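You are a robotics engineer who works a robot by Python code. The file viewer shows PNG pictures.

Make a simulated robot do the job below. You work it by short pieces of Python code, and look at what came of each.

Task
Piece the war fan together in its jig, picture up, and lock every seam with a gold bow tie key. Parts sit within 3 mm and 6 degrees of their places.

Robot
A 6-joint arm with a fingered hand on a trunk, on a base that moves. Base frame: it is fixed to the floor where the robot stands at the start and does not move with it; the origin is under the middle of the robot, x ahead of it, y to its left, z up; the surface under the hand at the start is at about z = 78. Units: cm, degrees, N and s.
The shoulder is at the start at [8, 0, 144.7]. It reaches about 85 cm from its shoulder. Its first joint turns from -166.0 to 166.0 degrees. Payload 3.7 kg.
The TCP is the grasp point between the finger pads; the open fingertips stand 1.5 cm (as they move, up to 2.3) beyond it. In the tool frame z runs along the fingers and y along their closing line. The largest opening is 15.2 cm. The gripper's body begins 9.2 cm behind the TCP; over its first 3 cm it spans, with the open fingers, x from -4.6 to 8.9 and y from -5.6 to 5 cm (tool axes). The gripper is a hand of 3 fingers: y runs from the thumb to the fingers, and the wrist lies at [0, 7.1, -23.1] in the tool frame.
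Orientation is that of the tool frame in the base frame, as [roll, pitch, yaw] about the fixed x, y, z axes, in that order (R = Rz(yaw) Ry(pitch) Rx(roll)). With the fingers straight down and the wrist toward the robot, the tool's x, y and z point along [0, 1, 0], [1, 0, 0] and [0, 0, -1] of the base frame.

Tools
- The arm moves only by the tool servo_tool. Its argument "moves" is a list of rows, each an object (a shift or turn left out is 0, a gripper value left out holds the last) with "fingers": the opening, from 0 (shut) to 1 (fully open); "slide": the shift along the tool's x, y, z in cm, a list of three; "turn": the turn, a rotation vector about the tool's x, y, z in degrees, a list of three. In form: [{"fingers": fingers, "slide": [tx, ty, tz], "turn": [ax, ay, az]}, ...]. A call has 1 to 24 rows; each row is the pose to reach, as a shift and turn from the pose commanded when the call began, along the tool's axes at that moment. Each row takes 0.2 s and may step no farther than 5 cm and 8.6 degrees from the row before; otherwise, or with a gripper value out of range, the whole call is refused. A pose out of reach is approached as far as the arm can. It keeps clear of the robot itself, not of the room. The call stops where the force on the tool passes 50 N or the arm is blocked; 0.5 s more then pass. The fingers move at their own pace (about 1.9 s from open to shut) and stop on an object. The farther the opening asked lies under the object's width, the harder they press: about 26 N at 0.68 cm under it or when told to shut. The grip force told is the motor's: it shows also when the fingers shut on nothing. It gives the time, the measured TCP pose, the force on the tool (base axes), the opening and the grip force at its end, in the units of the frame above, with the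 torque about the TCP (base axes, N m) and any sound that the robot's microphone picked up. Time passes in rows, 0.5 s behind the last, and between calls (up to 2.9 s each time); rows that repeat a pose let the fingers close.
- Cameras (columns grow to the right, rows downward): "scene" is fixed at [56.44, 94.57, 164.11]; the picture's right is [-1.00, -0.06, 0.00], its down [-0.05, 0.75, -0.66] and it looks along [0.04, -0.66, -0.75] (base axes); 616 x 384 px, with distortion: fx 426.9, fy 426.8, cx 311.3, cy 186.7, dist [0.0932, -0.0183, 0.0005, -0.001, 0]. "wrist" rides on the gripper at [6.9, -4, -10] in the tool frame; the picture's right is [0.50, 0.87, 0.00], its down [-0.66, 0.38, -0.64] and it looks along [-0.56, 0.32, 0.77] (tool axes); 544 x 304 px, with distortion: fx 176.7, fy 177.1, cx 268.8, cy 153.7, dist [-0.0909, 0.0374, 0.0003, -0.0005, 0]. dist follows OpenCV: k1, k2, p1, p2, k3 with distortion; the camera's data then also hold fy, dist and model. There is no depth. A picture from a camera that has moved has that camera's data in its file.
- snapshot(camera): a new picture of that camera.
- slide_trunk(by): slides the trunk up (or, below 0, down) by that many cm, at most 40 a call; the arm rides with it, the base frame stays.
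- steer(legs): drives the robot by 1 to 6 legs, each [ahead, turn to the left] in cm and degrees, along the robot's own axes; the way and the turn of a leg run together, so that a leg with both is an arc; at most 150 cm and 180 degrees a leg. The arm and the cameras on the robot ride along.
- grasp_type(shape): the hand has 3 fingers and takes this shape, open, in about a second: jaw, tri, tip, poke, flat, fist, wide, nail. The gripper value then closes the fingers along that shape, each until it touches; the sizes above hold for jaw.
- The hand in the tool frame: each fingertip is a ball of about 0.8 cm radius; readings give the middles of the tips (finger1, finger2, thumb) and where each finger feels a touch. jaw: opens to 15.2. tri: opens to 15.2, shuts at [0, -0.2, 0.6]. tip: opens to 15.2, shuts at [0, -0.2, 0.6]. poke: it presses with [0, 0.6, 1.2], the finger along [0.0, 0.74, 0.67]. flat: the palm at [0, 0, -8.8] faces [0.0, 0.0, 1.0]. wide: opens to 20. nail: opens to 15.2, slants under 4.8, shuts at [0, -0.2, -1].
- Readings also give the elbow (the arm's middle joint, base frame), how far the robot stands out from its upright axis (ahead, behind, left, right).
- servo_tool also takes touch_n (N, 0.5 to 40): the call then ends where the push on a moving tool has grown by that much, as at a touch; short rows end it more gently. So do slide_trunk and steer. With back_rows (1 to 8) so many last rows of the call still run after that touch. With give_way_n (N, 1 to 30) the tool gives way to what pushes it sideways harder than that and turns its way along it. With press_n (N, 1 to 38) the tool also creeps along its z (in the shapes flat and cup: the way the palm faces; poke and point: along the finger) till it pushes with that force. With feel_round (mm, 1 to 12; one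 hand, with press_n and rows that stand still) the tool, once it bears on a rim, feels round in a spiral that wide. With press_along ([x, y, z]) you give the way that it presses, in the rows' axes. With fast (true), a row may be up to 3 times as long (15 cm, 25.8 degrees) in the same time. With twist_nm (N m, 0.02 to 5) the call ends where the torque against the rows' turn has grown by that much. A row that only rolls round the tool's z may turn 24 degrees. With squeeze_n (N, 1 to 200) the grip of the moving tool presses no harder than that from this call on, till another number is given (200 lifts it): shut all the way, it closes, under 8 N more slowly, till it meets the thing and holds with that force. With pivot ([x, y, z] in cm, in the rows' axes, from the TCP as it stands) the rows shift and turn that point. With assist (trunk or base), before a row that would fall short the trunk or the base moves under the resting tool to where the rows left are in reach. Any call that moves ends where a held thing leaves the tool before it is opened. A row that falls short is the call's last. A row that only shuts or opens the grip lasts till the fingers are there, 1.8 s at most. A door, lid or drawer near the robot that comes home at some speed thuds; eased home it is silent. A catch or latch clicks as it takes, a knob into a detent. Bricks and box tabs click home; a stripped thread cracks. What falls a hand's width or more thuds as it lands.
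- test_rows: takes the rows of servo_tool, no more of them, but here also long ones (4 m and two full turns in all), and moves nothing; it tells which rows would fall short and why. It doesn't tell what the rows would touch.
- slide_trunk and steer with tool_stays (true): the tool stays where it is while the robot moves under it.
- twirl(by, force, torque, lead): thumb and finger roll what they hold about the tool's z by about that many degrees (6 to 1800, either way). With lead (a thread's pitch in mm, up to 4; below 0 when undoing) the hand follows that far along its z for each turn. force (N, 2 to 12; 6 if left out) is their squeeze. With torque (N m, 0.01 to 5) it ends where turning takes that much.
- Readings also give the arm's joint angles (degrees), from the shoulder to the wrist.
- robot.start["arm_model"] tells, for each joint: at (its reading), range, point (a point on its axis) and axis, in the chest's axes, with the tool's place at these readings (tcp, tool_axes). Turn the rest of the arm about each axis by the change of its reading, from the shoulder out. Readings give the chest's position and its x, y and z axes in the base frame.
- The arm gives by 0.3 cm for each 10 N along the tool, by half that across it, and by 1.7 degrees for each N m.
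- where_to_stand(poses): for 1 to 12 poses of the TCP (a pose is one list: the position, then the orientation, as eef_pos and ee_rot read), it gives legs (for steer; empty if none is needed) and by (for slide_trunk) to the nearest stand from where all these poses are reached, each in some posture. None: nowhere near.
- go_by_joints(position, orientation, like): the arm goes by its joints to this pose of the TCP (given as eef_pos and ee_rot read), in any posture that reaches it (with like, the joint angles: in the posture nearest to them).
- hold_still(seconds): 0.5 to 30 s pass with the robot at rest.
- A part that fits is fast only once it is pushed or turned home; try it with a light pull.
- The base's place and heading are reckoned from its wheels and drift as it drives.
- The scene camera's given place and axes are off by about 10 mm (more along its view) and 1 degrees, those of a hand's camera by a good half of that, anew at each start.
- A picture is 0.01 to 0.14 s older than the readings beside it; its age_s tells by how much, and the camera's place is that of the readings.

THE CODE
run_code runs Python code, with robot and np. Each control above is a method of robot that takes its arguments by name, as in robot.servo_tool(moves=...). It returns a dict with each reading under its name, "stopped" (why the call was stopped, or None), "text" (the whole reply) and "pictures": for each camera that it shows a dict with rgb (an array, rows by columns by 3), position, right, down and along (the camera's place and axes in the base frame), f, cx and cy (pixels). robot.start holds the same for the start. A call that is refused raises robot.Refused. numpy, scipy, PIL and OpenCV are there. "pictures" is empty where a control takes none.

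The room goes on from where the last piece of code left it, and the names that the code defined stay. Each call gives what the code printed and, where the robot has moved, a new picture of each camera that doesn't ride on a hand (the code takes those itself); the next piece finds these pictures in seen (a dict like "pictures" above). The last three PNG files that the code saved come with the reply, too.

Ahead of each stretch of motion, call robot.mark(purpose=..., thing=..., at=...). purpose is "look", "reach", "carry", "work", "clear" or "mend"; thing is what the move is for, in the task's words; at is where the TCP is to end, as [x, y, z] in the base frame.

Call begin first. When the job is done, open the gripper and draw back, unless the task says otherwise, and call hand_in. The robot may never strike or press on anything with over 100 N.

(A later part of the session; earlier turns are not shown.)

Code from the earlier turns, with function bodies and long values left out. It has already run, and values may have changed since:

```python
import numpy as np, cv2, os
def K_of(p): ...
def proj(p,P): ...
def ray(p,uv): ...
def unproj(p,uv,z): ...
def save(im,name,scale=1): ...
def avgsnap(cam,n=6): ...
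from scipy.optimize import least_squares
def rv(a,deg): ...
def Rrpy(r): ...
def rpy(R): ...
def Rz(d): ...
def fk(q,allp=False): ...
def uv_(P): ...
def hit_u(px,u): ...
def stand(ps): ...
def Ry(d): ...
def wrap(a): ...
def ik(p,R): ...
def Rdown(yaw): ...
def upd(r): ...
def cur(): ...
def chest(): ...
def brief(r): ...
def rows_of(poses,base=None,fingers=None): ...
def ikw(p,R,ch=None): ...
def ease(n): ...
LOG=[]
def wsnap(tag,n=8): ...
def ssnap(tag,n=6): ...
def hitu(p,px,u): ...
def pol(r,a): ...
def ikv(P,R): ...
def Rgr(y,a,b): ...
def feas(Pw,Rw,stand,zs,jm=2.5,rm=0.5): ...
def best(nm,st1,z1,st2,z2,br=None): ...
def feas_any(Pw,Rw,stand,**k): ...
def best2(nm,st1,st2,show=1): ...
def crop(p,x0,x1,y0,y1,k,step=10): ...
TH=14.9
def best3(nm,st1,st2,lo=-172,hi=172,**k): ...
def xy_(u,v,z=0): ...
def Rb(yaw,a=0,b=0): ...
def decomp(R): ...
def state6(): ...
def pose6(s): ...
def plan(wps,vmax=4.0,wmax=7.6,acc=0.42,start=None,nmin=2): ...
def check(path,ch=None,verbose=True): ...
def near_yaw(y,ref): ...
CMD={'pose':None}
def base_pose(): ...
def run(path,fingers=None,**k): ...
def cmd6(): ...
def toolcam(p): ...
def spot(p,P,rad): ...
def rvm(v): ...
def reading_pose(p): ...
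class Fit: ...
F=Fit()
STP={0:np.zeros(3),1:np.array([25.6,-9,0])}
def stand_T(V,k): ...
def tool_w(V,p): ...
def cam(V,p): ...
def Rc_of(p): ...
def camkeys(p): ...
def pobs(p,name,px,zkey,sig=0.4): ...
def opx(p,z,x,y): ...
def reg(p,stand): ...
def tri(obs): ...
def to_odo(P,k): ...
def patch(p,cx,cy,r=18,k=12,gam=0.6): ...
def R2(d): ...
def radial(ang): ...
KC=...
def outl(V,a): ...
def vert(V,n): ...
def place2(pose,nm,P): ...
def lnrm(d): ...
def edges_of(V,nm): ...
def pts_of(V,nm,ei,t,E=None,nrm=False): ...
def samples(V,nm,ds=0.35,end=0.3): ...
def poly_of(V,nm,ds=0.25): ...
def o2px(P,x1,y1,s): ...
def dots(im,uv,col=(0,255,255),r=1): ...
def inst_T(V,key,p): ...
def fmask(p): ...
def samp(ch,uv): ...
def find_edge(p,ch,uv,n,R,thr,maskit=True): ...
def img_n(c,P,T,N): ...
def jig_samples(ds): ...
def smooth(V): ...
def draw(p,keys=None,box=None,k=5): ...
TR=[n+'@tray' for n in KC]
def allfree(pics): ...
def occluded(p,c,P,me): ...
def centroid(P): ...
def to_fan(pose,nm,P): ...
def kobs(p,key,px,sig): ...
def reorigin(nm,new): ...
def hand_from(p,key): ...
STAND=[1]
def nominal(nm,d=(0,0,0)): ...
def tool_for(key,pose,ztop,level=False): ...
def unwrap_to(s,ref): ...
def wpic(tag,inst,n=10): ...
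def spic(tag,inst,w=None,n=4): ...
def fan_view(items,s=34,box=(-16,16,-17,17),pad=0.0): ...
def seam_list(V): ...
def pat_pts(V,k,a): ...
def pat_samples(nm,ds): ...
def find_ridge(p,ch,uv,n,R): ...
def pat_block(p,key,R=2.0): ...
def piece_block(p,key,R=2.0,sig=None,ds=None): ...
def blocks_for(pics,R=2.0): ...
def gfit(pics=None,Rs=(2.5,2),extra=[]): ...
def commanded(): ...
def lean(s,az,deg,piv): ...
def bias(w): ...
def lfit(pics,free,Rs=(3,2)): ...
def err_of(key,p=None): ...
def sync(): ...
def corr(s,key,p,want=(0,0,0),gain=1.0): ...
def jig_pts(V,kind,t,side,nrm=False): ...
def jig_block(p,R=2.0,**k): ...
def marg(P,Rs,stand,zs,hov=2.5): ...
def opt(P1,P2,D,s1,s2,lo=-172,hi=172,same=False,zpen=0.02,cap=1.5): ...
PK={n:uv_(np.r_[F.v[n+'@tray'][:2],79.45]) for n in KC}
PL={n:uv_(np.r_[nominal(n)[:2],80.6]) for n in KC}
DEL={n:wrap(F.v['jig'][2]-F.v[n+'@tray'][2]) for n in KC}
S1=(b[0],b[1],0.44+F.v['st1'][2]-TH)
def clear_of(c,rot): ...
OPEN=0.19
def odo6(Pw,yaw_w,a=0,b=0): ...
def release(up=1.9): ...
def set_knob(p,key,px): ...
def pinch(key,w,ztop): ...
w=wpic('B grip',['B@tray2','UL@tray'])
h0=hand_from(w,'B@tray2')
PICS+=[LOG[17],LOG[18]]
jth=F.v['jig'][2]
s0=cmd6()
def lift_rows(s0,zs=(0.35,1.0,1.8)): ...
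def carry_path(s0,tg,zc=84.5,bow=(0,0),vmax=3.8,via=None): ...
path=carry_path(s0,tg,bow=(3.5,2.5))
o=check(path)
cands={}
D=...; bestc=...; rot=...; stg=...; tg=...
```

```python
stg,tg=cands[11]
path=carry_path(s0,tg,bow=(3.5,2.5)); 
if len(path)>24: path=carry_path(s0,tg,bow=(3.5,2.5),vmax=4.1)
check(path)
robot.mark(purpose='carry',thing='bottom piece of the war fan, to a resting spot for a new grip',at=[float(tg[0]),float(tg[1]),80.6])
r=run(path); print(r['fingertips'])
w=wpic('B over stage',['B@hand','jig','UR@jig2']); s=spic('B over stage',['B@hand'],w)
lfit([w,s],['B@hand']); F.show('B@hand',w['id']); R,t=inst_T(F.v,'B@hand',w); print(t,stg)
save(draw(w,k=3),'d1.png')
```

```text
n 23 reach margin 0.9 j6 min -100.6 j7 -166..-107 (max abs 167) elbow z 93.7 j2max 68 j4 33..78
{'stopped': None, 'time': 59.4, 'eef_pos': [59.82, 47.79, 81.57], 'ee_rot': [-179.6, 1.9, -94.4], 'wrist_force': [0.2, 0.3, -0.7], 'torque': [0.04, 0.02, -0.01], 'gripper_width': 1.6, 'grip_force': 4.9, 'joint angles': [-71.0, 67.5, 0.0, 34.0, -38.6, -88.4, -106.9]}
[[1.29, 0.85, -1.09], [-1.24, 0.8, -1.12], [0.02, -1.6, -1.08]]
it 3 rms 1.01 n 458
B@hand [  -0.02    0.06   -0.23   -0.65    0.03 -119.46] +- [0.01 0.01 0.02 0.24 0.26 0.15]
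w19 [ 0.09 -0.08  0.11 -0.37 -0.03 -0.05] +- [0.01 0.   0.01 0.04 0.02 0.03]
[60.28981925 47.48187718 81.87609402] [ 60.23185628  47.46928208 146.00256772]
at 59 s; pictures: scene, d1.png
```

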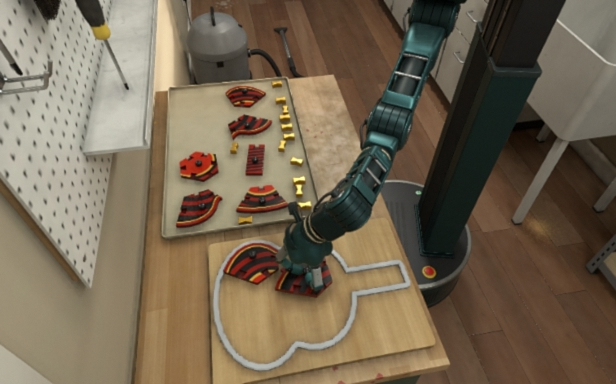

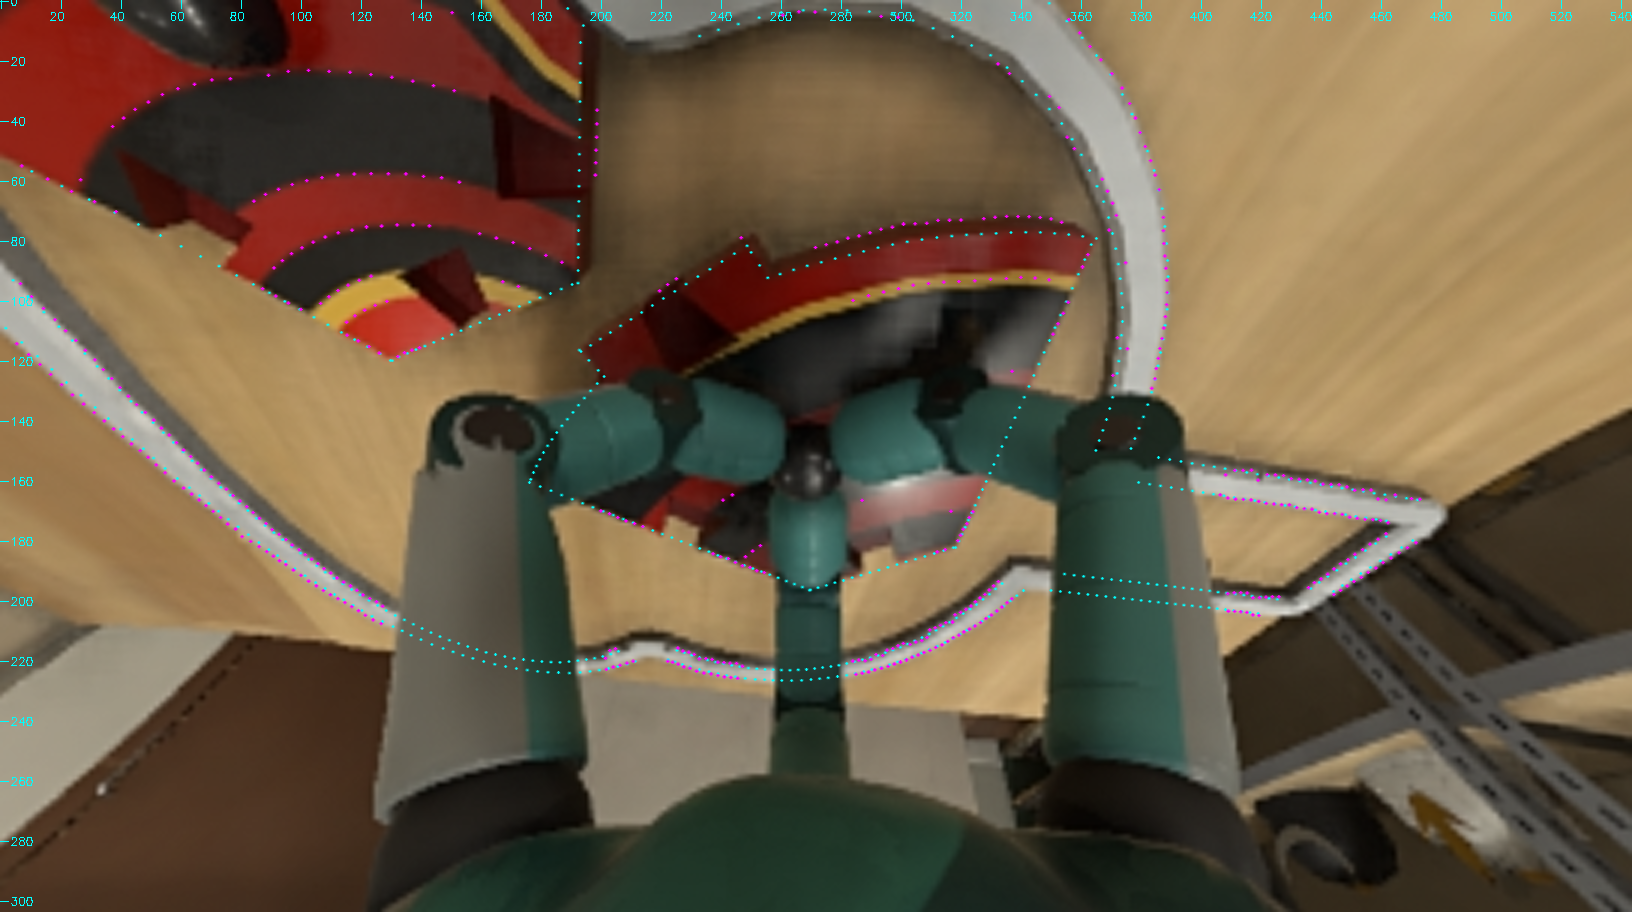

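```python
PICS+=[w]
def set_down(s1,drop,step=0.12,fast_to=0.35):
    """descend from s1; the touch is expected after `drop`"""
    dz=list(np.arange(0.3,drop-fast_to+0.01,0.3)); z0=dz[-1] if dz else 0
    dz+=list(np.arange(z0+step,drop+0.55,step))
    path=np.array([s1+np.r_[0,0,-d,0,0,0] for d in dz]); check(path); return run(path,touch_n=2.5)
sync(); r=set_down(cmd6(),1.0)
robot.mark(purpose='clear',thing='bottom piece of the war fan',at=[59.8,47.8,92.5])
rel=release()[:3]; r=run(np.vstack([rel,rel[-1:]+np.r_[0,0,0.2,0,0,0]]),fingers=OPEN)
if r['gripper_width']>2.5:
    r=upd(robot.slide_trunk(by=11.7)); CMD['pose']=None; brief(r); print(r['chest position'])
F.add('B@jig0',stg,[.4,.4,3],over=True)
w=wpic('B staged',['B@jig0','jig','UR@jig2']); s=spic('B staged',['B@jig0','UR@jig2'])
PICS+=[w]; lfit([w,s],['B@jig0']); F.show('B@jig0')
save(draw(w,k=3),'d1.png')
```

```text
n 9 reach margin 0.7 j6 min -87.7 j7 -107..-105 (max abs 107) elbow z 102.7 j2max 68 j4 31..33
{'stopped': "stopped in row 9: the force on the tool changed by as much as was asked; the commanded pose now lies on the row's line, as far along as the tool got", 'time': 61.6, 'eef_pos': [59.75, 47.77, 80.62], 'ee_rot': [-179.7, 1.9, -94.4], 'wrist_force': [-0.8, -0.7, 1.7], 'torque': [-0.05, 0.05, 0.01], 'gripper_width': 1.6, 'grip_force': 5.2, 'joint angles': [-71.0, 67.8, 0.0, 31.2, -38.6, -86.4, -105.3]}
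{'stopped': None, 'time': 63.7, 'eef_pos': [59.63, 47.87, 80.8], 'ee_rot': [-179.5, 2.0, -94.3], 'wrist_force': [-0.2, 0.2, 0.4], 'torque': [0.0, 0.07, 0.03], 'gripper_width': 3.04, 'grip_force': 0.1, 'joint angles': [-71.0, 67.5, 0.0, 32.4, -38.6, -87.1, -105.9]}
{'stopped': None, 'time': 65.6, 'eef_pos': [59.85, 47.7, 92.57], 'ee_rot': [-179.5, 2.0, -94.4], 'wrist_force': [0.1, -1.2, 0.1], 'torque': [0.02, 0.0, -0.02], 'gripper_width': 2.98, 'grip_force': 0.0, 'joint angles': [-70.9, 67.6, 0.0, 32.4, -38.6, -87.1, -106.0]}
[25.6, -8.61, 124.1]
it 2 rms 0.65 n 635
B@jig0 [ 60.29  47.56 145.61] +- [0.01 0.01 0.13]
at 66 s; pictures: scene, d1.png
```

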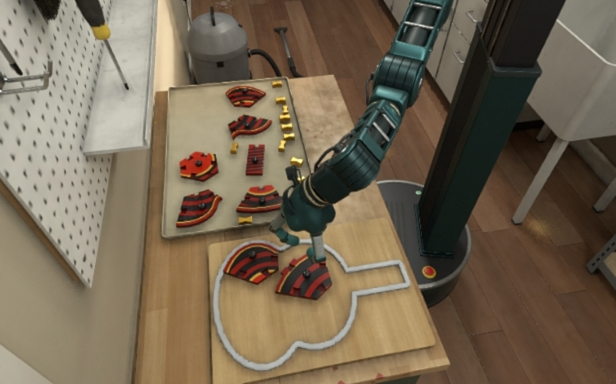

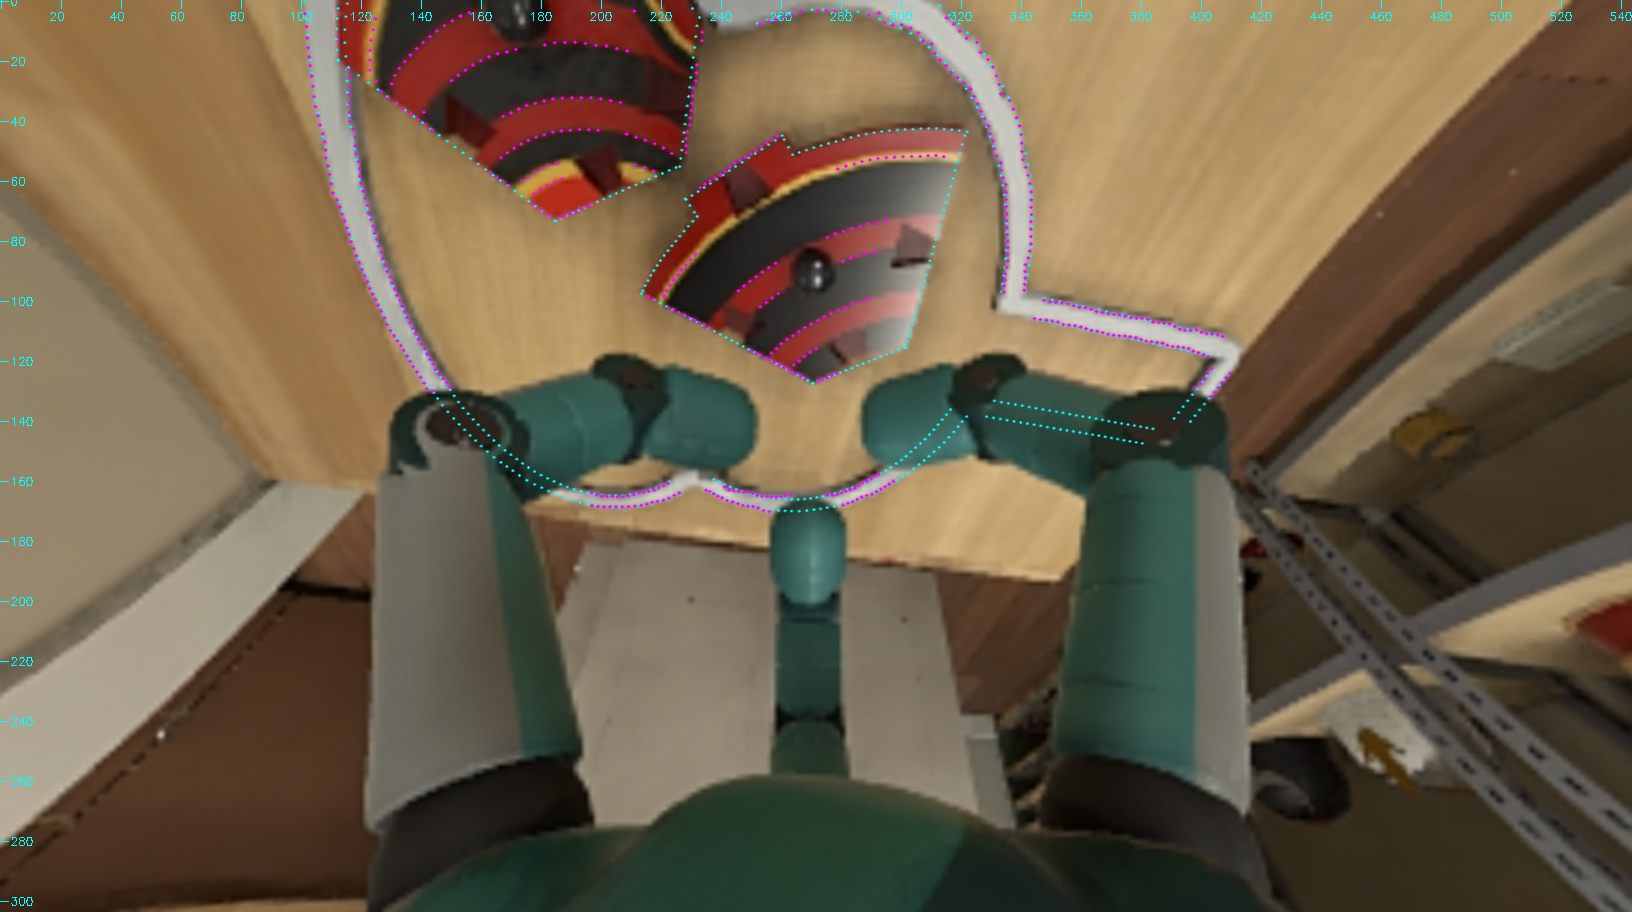

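```python
gfit(Rs=(2,))
F.show('wc','sc','st1','ztab','ztop','h','gap','clr','tw','hd','jig','zj','zw','I','phi','bs','bw','dg'); print('UR',err_of('UR@jig2'))
PK={n:uv_(np.r_[F.v[n+'@tray'][:2],79.4]) for n in KC}; PL={n:uv_(np.r_[nominal(n)[:2],80.6]) for n in KC}
DEL={n:wrap(F.v['jig'][2]-F.v[n+'@tray'][2]) for n in KC}
PK['B']=uv_(np.r_[F.v['B@jig0'][:2],80.6]); DEL['B']=wrap(F.v['jig'][2]-F.v['B@jig0'][2])
for S2 in ((22.8,8,0),(22.8,9,10),(22.8,11,10),(22.8,10,20),(22.8,12,20),(22.8,13,0)):
    print(S2)
    print('  UL',opt(PK['UL'],PL['UL'],DEL['UL'],S1,S2,hi=0,same=True),'  B',opt(PK['B'],PL['B'],DEL['B'],S2,S2,hi=0,same=True))
    print('  T',opt(PK['T'],PL['T'],DEL['T'],S2,S2,lo=0),'  LR',opt(PK['LR'],PL['LR'],DEL['LR'],S2,S2,lo=0),'  C',opt(PK['C'],PL['C'],DEL['C'],S2,S2,lo=0),'  LL',opt(PK['LL'],PL['LL'],DEL['LL'],S2,S2,lo=0,same=True))
```

```text
it 2 rms 0.51 n 7036
wc [ 0.37 -0.25 -0.7   0.32 -0.42 -0.05] +- [0.04 0.04 0.03 0.03 0.05 0.05]
sc [ 0.58  0.47  0.08 -0.09 -0.22  1.14] +- [0.17 0.12 0.13 0.04 0.07 0.07]
st1 [ 0.38 -0.1  -0.15] +- [0.08 0.1  0.08]
ztab [78.01] +- [0.04]
ztop [79.62] +- [0.03]
h [1.04] +- [0.01]
gap [0.1] +- [0.01]
clr [0.13] +- [0.01]
tw [1.1] +- [0.01]
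hd [  2.25 -14.21 -25.62] +- [0.01 0.04 0.05]
jig [64.04 51.7  15.4 ] +- [0.1  0.08 0.09]
zj [79.75] +- [0.05]
zw [80.2] +- [0.05]
I [ 6.23  2.54  2.05  5.52 -3.72  2.72 -4.1  -2.18  1.01 -5.94  6.14 -3.05] +- [0.04 0.02 0.03 0.01 0.03 0.01 0.03 0.02 0.03 0.02 0.03 0.01]
phi [ 23.57  79.82 142.95 208.42 272.9  330.59] +- [0.12 0.16 0.1  0.14 0.2  0.09]
bs [-0.12] +- [0.02]
bw [-0.04] +- [0.02]
dg [0.92] +- [0.]
UR [-0.   -0.09  0.09 80.8   0.    0.  ]
(22.8, 8, 0)
  UL m1.1 yaw134 z124>124 j7 -67>-166   B m0.1 yaw292 z138>138 j7 -168>-29
  T m0.6 yaw32 z134>128 j7 49>166   LR m1.7 yaw280 z124>138 j7 163>55   C m1.7 yaw268 z114>116 j7 163>162   LL m1.3 yaw334 z114>114 j7 86>166
(22.8, 9, 10)
  UL m0.8 yaw132 z124>124 j7 -64>-167   B m0.2 yaw290 z140>140 j7 -169>-28
  T m0.5 yaw28 z132>130 j7 54>169   LR m1.5 yaw276 z124>138 j7 165>57   C m1.5 yaw270 z110>116 j7 159>158   LL m0.3 yaw330 z112>112 j7 85>169
(22.8, 11, 10)
  UL m0.7 yaw130 z124>124 j7 -62>-167   B m-0.0 yaw288 z140>140 j7 -169>-31
  T m0.5 yaw26 z132>132 j7 53>169   LR m2.0 yaw276 z122>140 j7 163>52   C m1.5 yaw264 z104>118 j7 165>161   LL m-0.3 yaw326 z112>112 j7 82>171
(22.8, 10, 20)
  UL m0.7 yaw130 z124>124 j7 -62>-167   B m0.1 yaw288 z140>140 j7 -170>-31
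  T m0.8 yaw28 z132>130 j7 49>166   LR m1.6 yaw274 z122>140 j7 166>53   C m1.1 yaw262 z104>116 j7 167>163   LL m-0.6 yaw326 z110>110 j7 83>171
(22.8, 12, 20)
  UL m0.5 yaw128 z124>124 j7 -60>-167   B m0.4 yaw284 z142>142 j7 -167>-28
  T m0.6 yaw24 z132>132 j7 50>168   LR m2.0 yaw274 z120>140 j7 164>51   C m0.5 yaw258 z104>116 j7 169>165   LL m-1.7 yaw324 z110>110 j7 84>171
(22.8, 13, 0)
  UL m0.7 yaw130 z124>124 j7 -62>-167   B m0.2 yaw288 z142>142 j7 -170>-28
  T m0.6 yaw26 z132>132 j7 52>168   LR m2.0 yaw276 z122>140 j7 163>52   C m1.4 yaw262 z106>118 j7 167>162   LL m-0.7 yaw326 z112>112 j7 82>171
at 66 s; pictures: none, as the robot has not moved
```

```python
def polar_path(s0,tg,n=3,zc=None,dr=0,ywarp=1.0):
    """via points on an arc about the shoulder"""
    c,Rc=chest(); sh=(c+Rc@np.array([8,0,0]))[:2]; a0,a1=s0[:2]-sh,tg[:2]-sh
    r0_,r1=np.linalg.norm(a0),np.linalg.norm(a1); t0_,t1=np.degrees(np.arctan2(a0[1],a0[0])),np.degrees(np.arctan2(a1[1],a1[0])); out=[]
    for f in np.linspace(0,1,n+2)[1:-1]:
        s=s0+(tg-s0)*f; s[3]=s0[3]+(tg[3]-s0[3])*f**ywarp; s[:2]=sh+pol(r0_+(r1-r0_)*f+dr*np.sin(np.pi*f),t0_+(t1-t0_)*f)
        if zc is not None: s[2]=max(s[2],zc)
        out.append(s)
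    return out
sync(); s0=cmd6()
hv=odo6(np.r_[F.v['UL@tray'][:2],81.5],132+TH); hv[3]=s0[3]-((s0[3]-hv[3])%360)
pre=hv+np.r_[-0.6,2.0,1.7,4,0,0]
path=plan(polar_path(s0,pre,3,85,-1)+[pre,hv],vmax=4.4,start=s0,acc=0.5); o=check(path); print(o[:,[5,6,7]].round(1).T)
```

```text
n 19 reach margin 1.1 j6 min -116.8 j7 -106..-69 (max abs 106) elbow z 104.3 j2max 66 j4 35..56
[[ -88.9  -91.   -93.3  -95.4  -97.6  -99.7 -101.4 -103.  -104.7 -106.8 -108.3 -109.4 -110.6 -112.4 -114.6 -116.3 -116.8 -114.9 -111.2]
 [-106.4 -105.7 -104.7 -103.3 -101.8 -100.2  -98.6  -96.9  -95.1  -93.3  -91.3  -89.   -86.7  -84.6  -83.1  -81.3  -78.2  -73.3  -68.8]
 [   1.1    1.4    1.7    2.     2.2    2.5    2.7    2.8    3.     3.3    3.4    3.3    3.3    3.5    3.8    4.     3.8    2.7    1.6]]
at 66 s; pictures: scene
```

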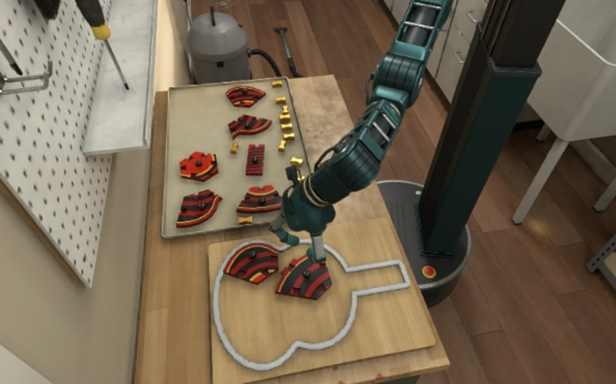

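```python
pre=hv+np.r_[0.8,2.2,1.5,5,0,0]
path=plan(polar_path(s0,pre,3,84,0.3)+[pre,hv],vmax=4.4,start=s0,acc=0.5); o=check(path)
assert o[:,5].min()>-114.5 and o[:,7].min()>0.4
robot.mark(purpose='reach',thing='upper left piece of the war fan',at=[float(hv[0]),float(hv[1]),79.4])
r=run(path)
w=wpic('UL hover',TR); s=spic('UL hover',['B@jig0','UR@jig2','jig']); PICS+=[w,s]
lfit([w],['UL@tray']); F.show('UL@tray',w['id']); 
def mark_knob(im,w,key,box,k):
    R,t=inst_T(F.v,key,w); c=cam(F.v,w); P=t+[0,0,0.52]; u,v=proj(c,P); cv2.circle(im,(int((u-box[0]+.5)*k),int((v-box[2]+.5)*k)),int(0.8*177/np.linalg.norm(P-c['position'])*k),(0,255,0),1); print('knob px',round(u,1),round(v,1)); return im
save(mark_knob(draw(w,k=3),w,'UL@tray',(0,0,0,0),3),'d1.png')
```

```text
n 20 reach margin 1.0 j6 min -112.0 j7 -106..-69 (max abs 106) elbow z 106.5 j2max 67 j4 34..45
{'stopped': None, 'time': 70.2, 'eef_pos': [85.45, -17.82, 81.76], 'ee_rot': [-179.8, 0.2, 147.0], 'wrist_force': [-0.7, -0.2, 0.1], 'torque': [-0.02, 0.0, 0.01], 'gripper_width': 2.98, 'grip_force': 0.0, 'joint angles': [3.8, 53.4, 0.0, 40.2, -37.2, -111.3, -68.6]}
it 1 rms 0.43 n 301
UL@tray [  85.76  -18.16 -145.08] +- [0.01 0.02 0.14]
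w21 [-0.09 -0.16  0.01  0.13 -0.08 -0.12] +- [0.01 0.01 0.02 0.05 0.07 0.04]
knob px 268.4 135.7
at 70 s; pictures: scene, d1.png
```

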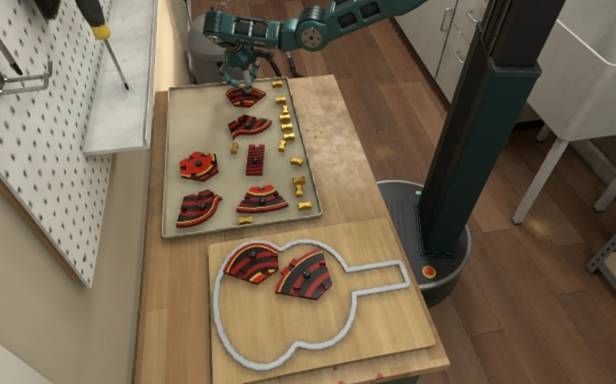

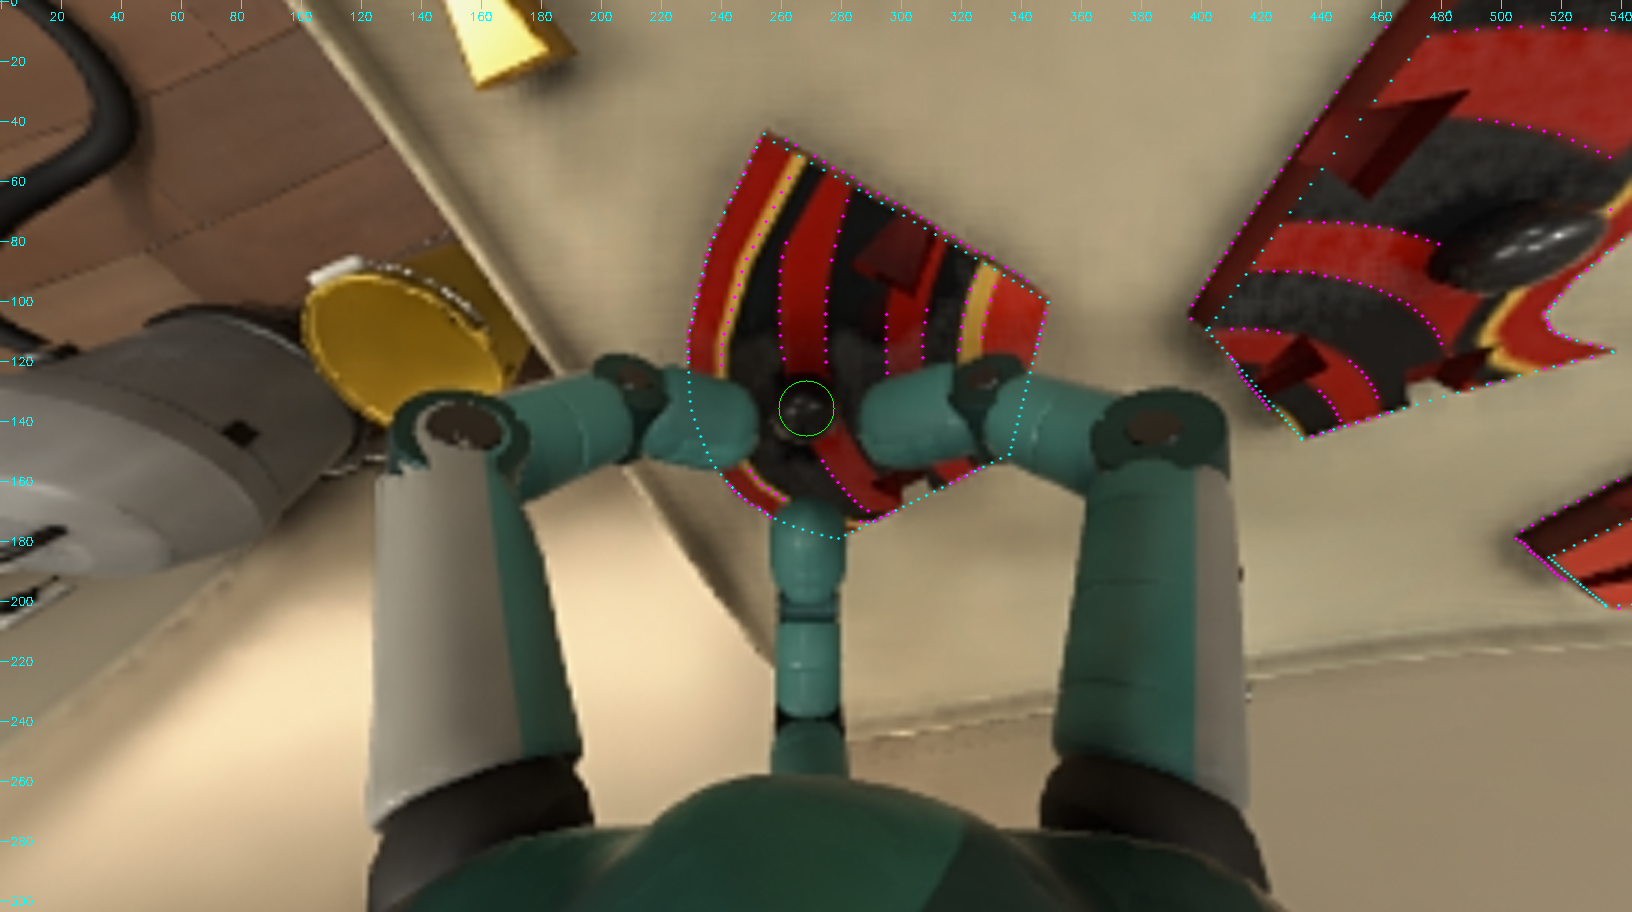

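```python
set_knob(w,'UL@tray',(267.3,136)); set_knob(w,'LL@tray',(507,81))
r=pinch('UL@tray',w,F.v['ztop'][0])
F.add('UL@tray2',F.v['UL@tray'],[.2,.2,2],over=True)
w=wpic('UL grip',['UL@tray2','LL@tray']); lfit([w],['UL@tray2']); h0=hand_from(w,'UL@tray2'); print(h0.round(2)); save(draw(w,box=(150,440,40,230),k=6),'d1.png')
F.add('UL@hand',h0,[.06,.06,.06,2,2,2],over=True); TR.remove('UL@tray')
def drive(st,legs,n=8):
    u,v,h=st; out=[]
    for a,t in legs:
        for i in range(n):
            hm=np.radians(h+t/n/2); u+=a/n*np.cos(hm); v+=a/n*np.sin(hm); h+=t/n; out.append((u,v,h))
    return np.array(out)
b=uv_(np.r_[np.array([25.56,-8.66])+F.v['st1'][:2],0]); S1=(b[0],b[1],0.44+F.v['st1'][2]-TH); S2=(22.7,9,8)
def res(x): return drive(S1,[(-6.5,x[0]),(x[1],0),(5.5,S2[2]-S1[2]-x[0])])[-1][:2]-S2[:2]
x=least_squares(res,[95,24]).x; legs=[[-6.5,x[0]],[x[1],0],[5.5,S2[2]-S1[2]-x[0]]]; print(np.round(legs,1)); D_=drive(S1,legs); print(D_[[7,15,19,23]].round(1))
park=np.array([78,5,85.]); 
for yw in (235,242,250):
    M=np.array([marg(park,Rdown(yw)[None],d,124.1,0) for d in np.vstack([S1,D_])]); print(yw,M[:,0].min().round(1),M[:,1].min().round(),M[:,1].max().round())
```

```text
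UL knob [7.7  9.34] -> [7.74 9.43]
LL knob [-3.22  8.57] -> [-3.13  8.83]
shift [ 0.03 -0.08 -2.3 ]
n 10 reach margin 0.6 j6 min -110.5 j7 -68..-64 (max abs 68) elbow z 106.7 j2max 55 j4 30..39
{'stopped': "stopped in row 10: the force on the tool changed by as much as was asked; the commanded pose now lies on the row's line, as far along as the tool got", 'time': 72.7, 'eef_pos': [85.42, -17.9, 79.45], 'ee_rot': [-179.9, 0.3, 147.1], 'wrist_force': [0.0, -0.8, 0.5], 'torque': [0.0, 0.0, -0.03], 'gripper_width': 3.04, 'grip_force': 0.1, 'joint angles': [3.8, 54.7, 0.0, 32.3, -35.9, -106.0, -64.5]}
{'stopped': None, 'time': 74.4, 'eef_pos': [85.46, -17.9, 79.41], 'ee_rot': [-179.9, 0.3, 147.1], 'wrist_force': [0.6, 1.0, 3.6], 'torque': [0.03, -0.02, -0.01], 'gripper_width': 1.5, 'grip_force': 4.9, 'joint angles': [3.7, 54.9, 0.0, 31.6, -35.8, -105.6, -64.2]}
[[1.24, 0.77, -1.09], [-1.35, 0.81, -0.94], [-0.02, -1.57, -1.03]] [[0.78, 0.42, -0.88], [-0.88, 0.47, -0.82], [-0.08, -1.1, -0.88]]
it 1 rms 0.38 n 243
[-0.05 -0.06 -0.25 -0.14  0.34 68.16]
[[ -6.5 102.1]
 [ 23.8   0. ]
 [  5.5 -79.5]]
[[ 18.2 -18.5  87.5]
 [ 19.3   5.2  87.5]
 [ 20.3   7.7  47.7]
 [ 22.7   9.    8. ]]
235 1.4 -155.0 -122.0
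242 2.1 -162.0 -130.0
250 0.9 -169.0 -137.0
at 74 s; pictures: scene, d1.png
```

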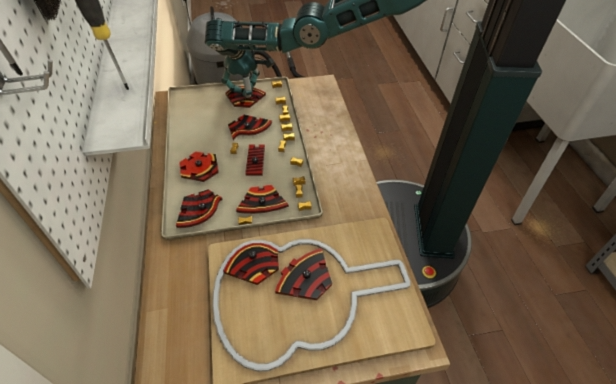

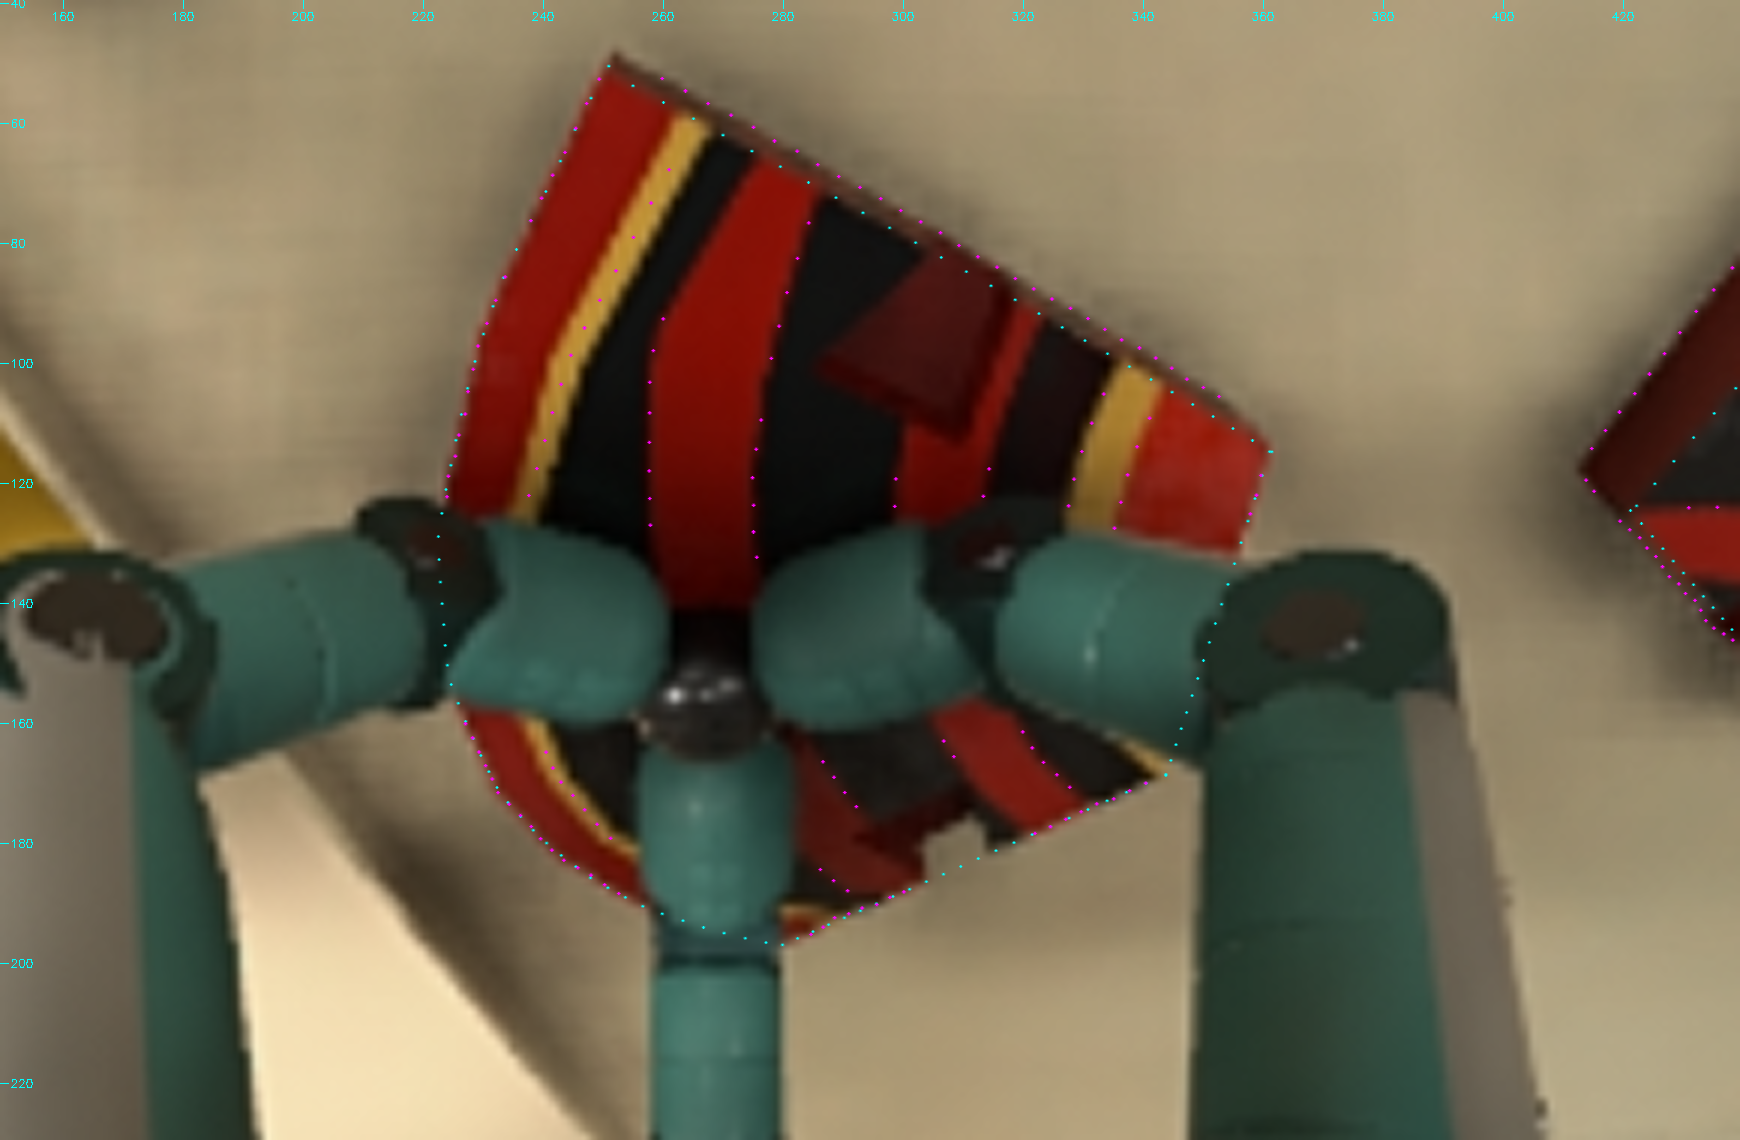

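```python
PICS+=[w]
sync(); s0=cmd6()
tg=odo6(xy_(78,5,85),240+TH); tg[3]=s0[3]+((tg[3]-s0[3])%360)
a=s0+np.r_[0,0,1.9,0,0,0]; b=s0+np.r_[0.7,1.0,3.3,7,0,0]
path=np.vstack([lift_rows(s0)[:2],plan([a,b]+polar_path(b,tg,2,84,0.5)+[tg],vmax=3.8,wmax=7,start=s0+np.r_[0,0,1.0,0,0,0],acc=0.4)]); o=check(path)
assert o[:,5].min()>-114.5 and o[:,7].min()>0.3
robot.mark(purpose='carry',thing='upper left piece of the war fan',at=[68.9,62.7,80.6])
r=run(path); print(r['fingertips'],r.get('touch'))
w=wpic('UL parked',['UL@hand']+TR); PICS+=[w]; lfit([w],['UL@hand']); F.show('UL@hand',w['id']); save(draw(w,k=3),'d1.png')
```

```text
n 20 reach margin 0.8 j6 min -110.2 j7 -65..-128 (max abs 128) elbow z 99.4 j2max 55 j4 33..79
{'stopped': None, 'time': 78.9, 'eef_pos': [73.54, 25.14, 85.18], 'ee_rot': [179.8, 0.2, -104.8], 'wrist_force': [-0.3, 0.0, -0.3], 'torque': [0.03, -0.06, -0.01], 'gripper_width': 1.42, 'grip_force': 4.9, 'joint angles': [-46.4, 37.9, 0.0, 79.3, -34.3, -94.5, -128.1]}
[[1.21, 0.76, -1.02], [-1.25, 0.75, -0.94], [-0.02, -1.57, -1.03]] [[0.69, 0.33, -0.96], [-0.75, 0.51, -0.99], [-0.13, -0.98, -1.01]]
it 3 rms 0.48 n 284
UL@hand [-0.05 -0.05 -0.25  0.8  -0.06 69.34] +- [0.01 0.01 0.02 0.34 0.32 0.14]
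w23 [ 0.01 -0.07  0.   -0.12 -0.    0.02] +- [0.02 0.02 0.03 0.08 0.09 0.07]
at 79 s; pictures: scene, d1.png
```

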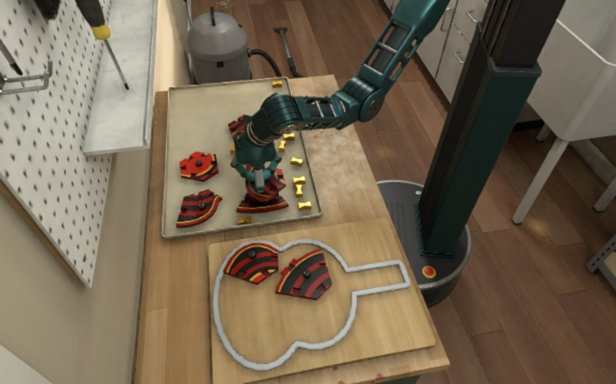

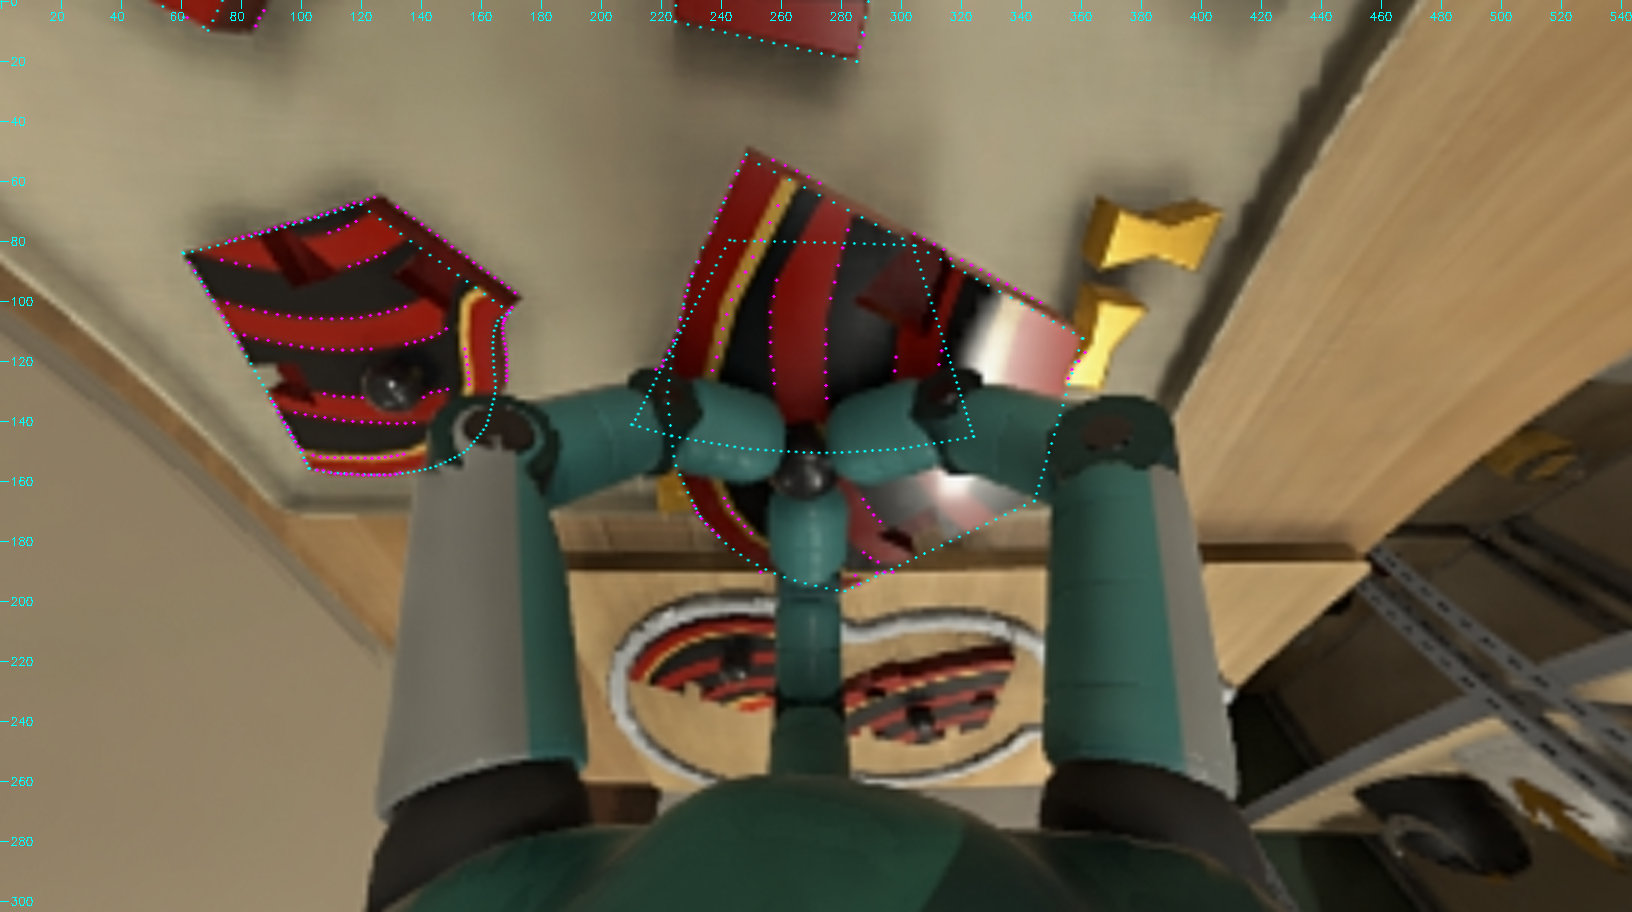

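```python
set_knob(w,'LR@tray',(131.5,127))
r=upd(robot.steer(legs=[[float(a),float(t)] for a,t in legs],tool_stays=True)); CMD['pose']=None; print(r['text'])
STAND[0]=2; STP[2]=np.r_[r['chest position'][:2],0]; F.add('st2',np.r_[stand_T(F.v,1)[0]@STP[2]+stand_T(F.v,1)[1]-STP[2]][:2].tolist()+[F.v['st1'][2]],[1,1,2])
F.add('UL@hand2',F.v['UL@hand'],[.05,.05,.05,2,2,2],over=True)
w=wpic('S2 arrived',['UL@hand2']+TR+['jig']); s=spic('S2 arrived',['UL@hand2'],w); save(draw(w,k=3),'d1.png')
```

```text
LR knob [-4.36 -8.36] -> [-4.39 -8.53]
time: 110.2
eef_pos: [72.2, 26.46, 85.13]
ee_rot: [179.8, 0.1, -103.4]
wrist_force: [0.7, -0.2, -0.8]
torque: [0.04, -0.02, 0.01]
gripper_width: 1.42
grip_force: 4.6
shape: nail
fingertips: [[1.21, 0.76, -1.02], [-1.25, 0.75, -0.94], [-0.02, -1.57, -1.03]]
touch: [[0.69, 0.4, -1.05], [-0.73, 0.46, -0.96], [0.07, -1.08, -1.0]]
joint angles: [9.8, 26.4, 0.0, 100.6, -17.7, -90.6, -157.6]
elbow: [43.02, 22.41, 95.13]
trunk travel left (down, up): [-60.3, 23.7]
robot x, y, heading: [18.26, 14.24, 24.8]
stands out: [60.7, 26.8, 30.4, 30.4]
chest position: [18.14, 14.08, 124.34]
chest axes: [[0.9092, 0.4163, -0.0001], [-0.4163, 0.9092, 0.0001], [0.0001, 0.0, 1.0]]
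at 110 s; pictures: scene, d1.png
```

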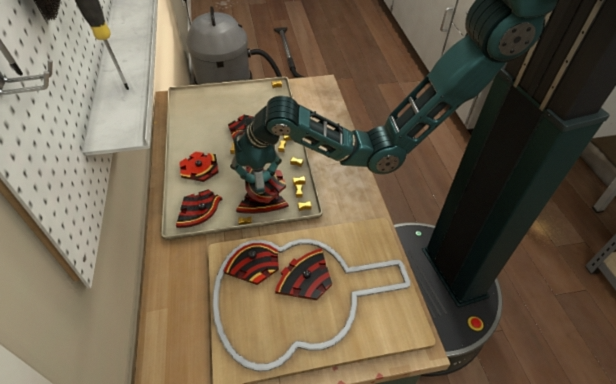

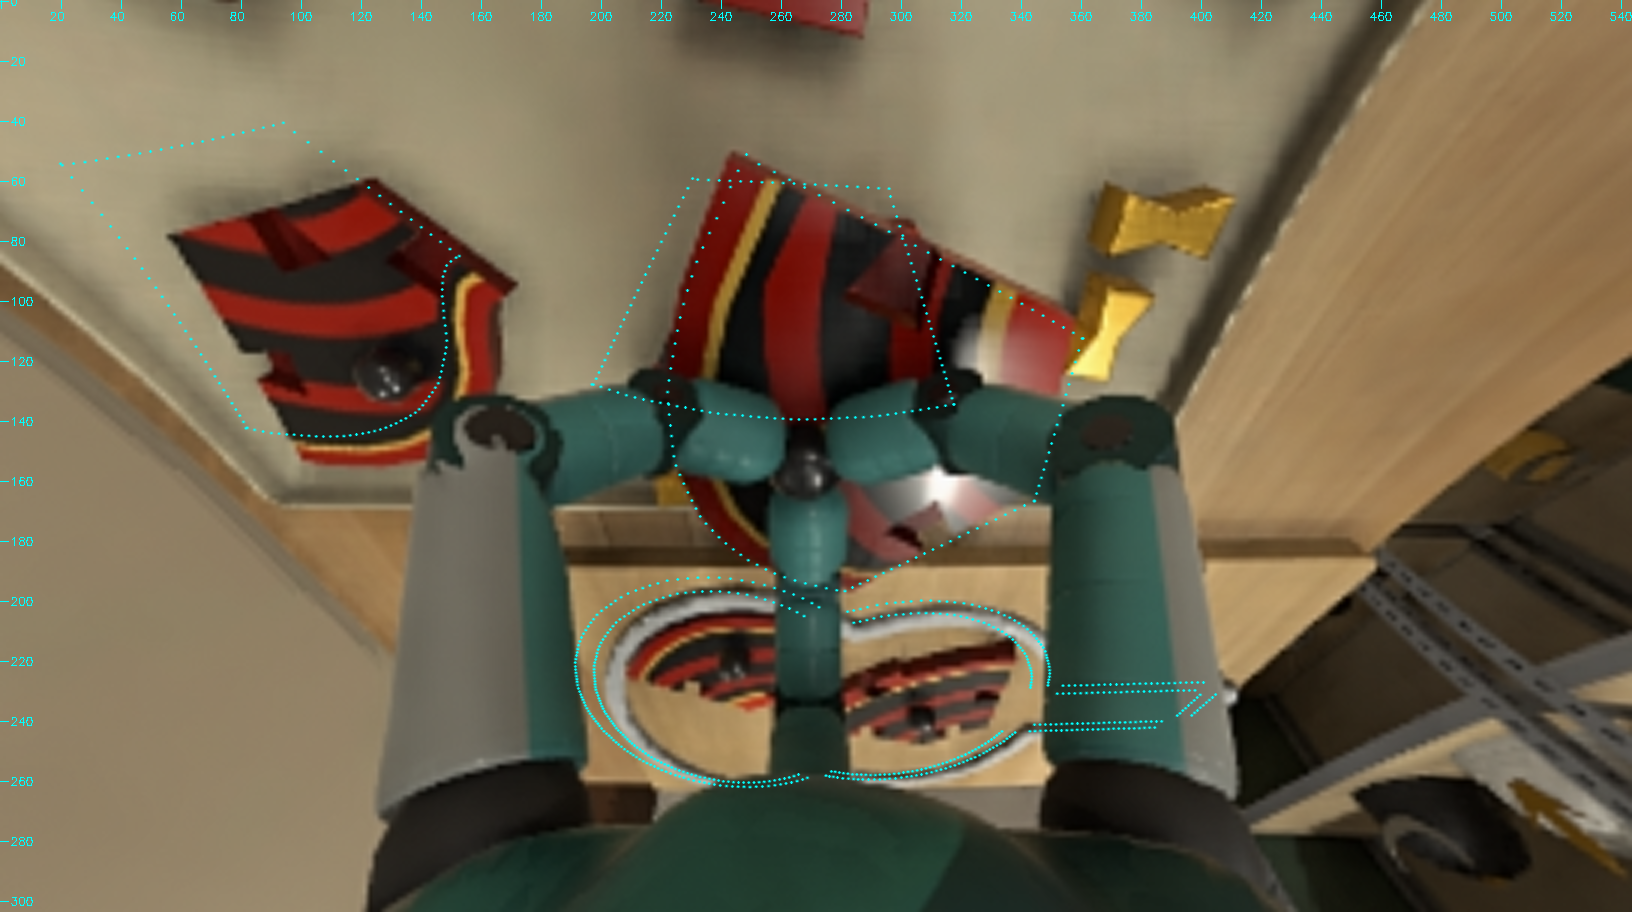

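```python
t1,R1=tool_w(F.v,LOG[23]); t2,R2_=reading_pose(w)
dth=decomp(R1)[0]-decomp(R2_)[0]; d=t1-(Rz(dth)@(t2-STP[2])+STP[2]); F.add('st2',[d[0],d[1]+0.4,dth],[1,1,2],over=True)
F.add('UL@hand2',F.v['UL@hand']+np.r_[0,0,0,0,0,2.3],[.05,.05,.05,2,2,3],over=True)
w['inst']=['UL@hand2']+TR+['jig','UR@jig2','B@jig0']
lfit([w,s],['st2','UL@hand2'],Rs=(5,4,3,2)); F.show('st2','UL@hand2',w['id']); PICS+=[w,s]
Rs,ts=stand_T(F.v,2); b=uv_(Rs@chest()[0]+ts); S2=(b[0],b[1],np.degrees(np.arctan2(chest()[1][1,0],chest()[1][0,0]))+F.v['st2'][2]-TH); print(np.round(S2,2))
save(draw(w,k=3),'d1.png')
sync(); s0=cmd6()
tg=unwrap_to(tool_for('UL@hand2',nominal('UL'),80.8+1.0),s0[3]); print(tg.round(2)); check([tg,tg-np.r_[0,0,1,0,0,0]])
```

```text
it 3 rms 0.58 n 555
st2 [ 1.59  0.05 -1.19] +- [0.1  0.14 0.11]
UL@hand2 [-0.07 -0.04 -0.22  1.56 -1.71 72.14] +- [0.01 0.01 0.02 0.37 0.29 0.13]
w24 [ 0.   -0.   -0.06 -0.12 -0.05  0.  ] +- [0.1  0.1  0.02 0.05 0.04 0.1 ]
[22.7   8.58  8.51]
[ 66.39  63.73  81.58 -55.56  -0.    -0.  ]
n 2 reach margin 1.9 j6 min -57.6 j7 -161..-161 (max abs 161) elbow z 105.4 j2max 51 j4 43..45
at 110 s; pictures: scene, d1.png
```

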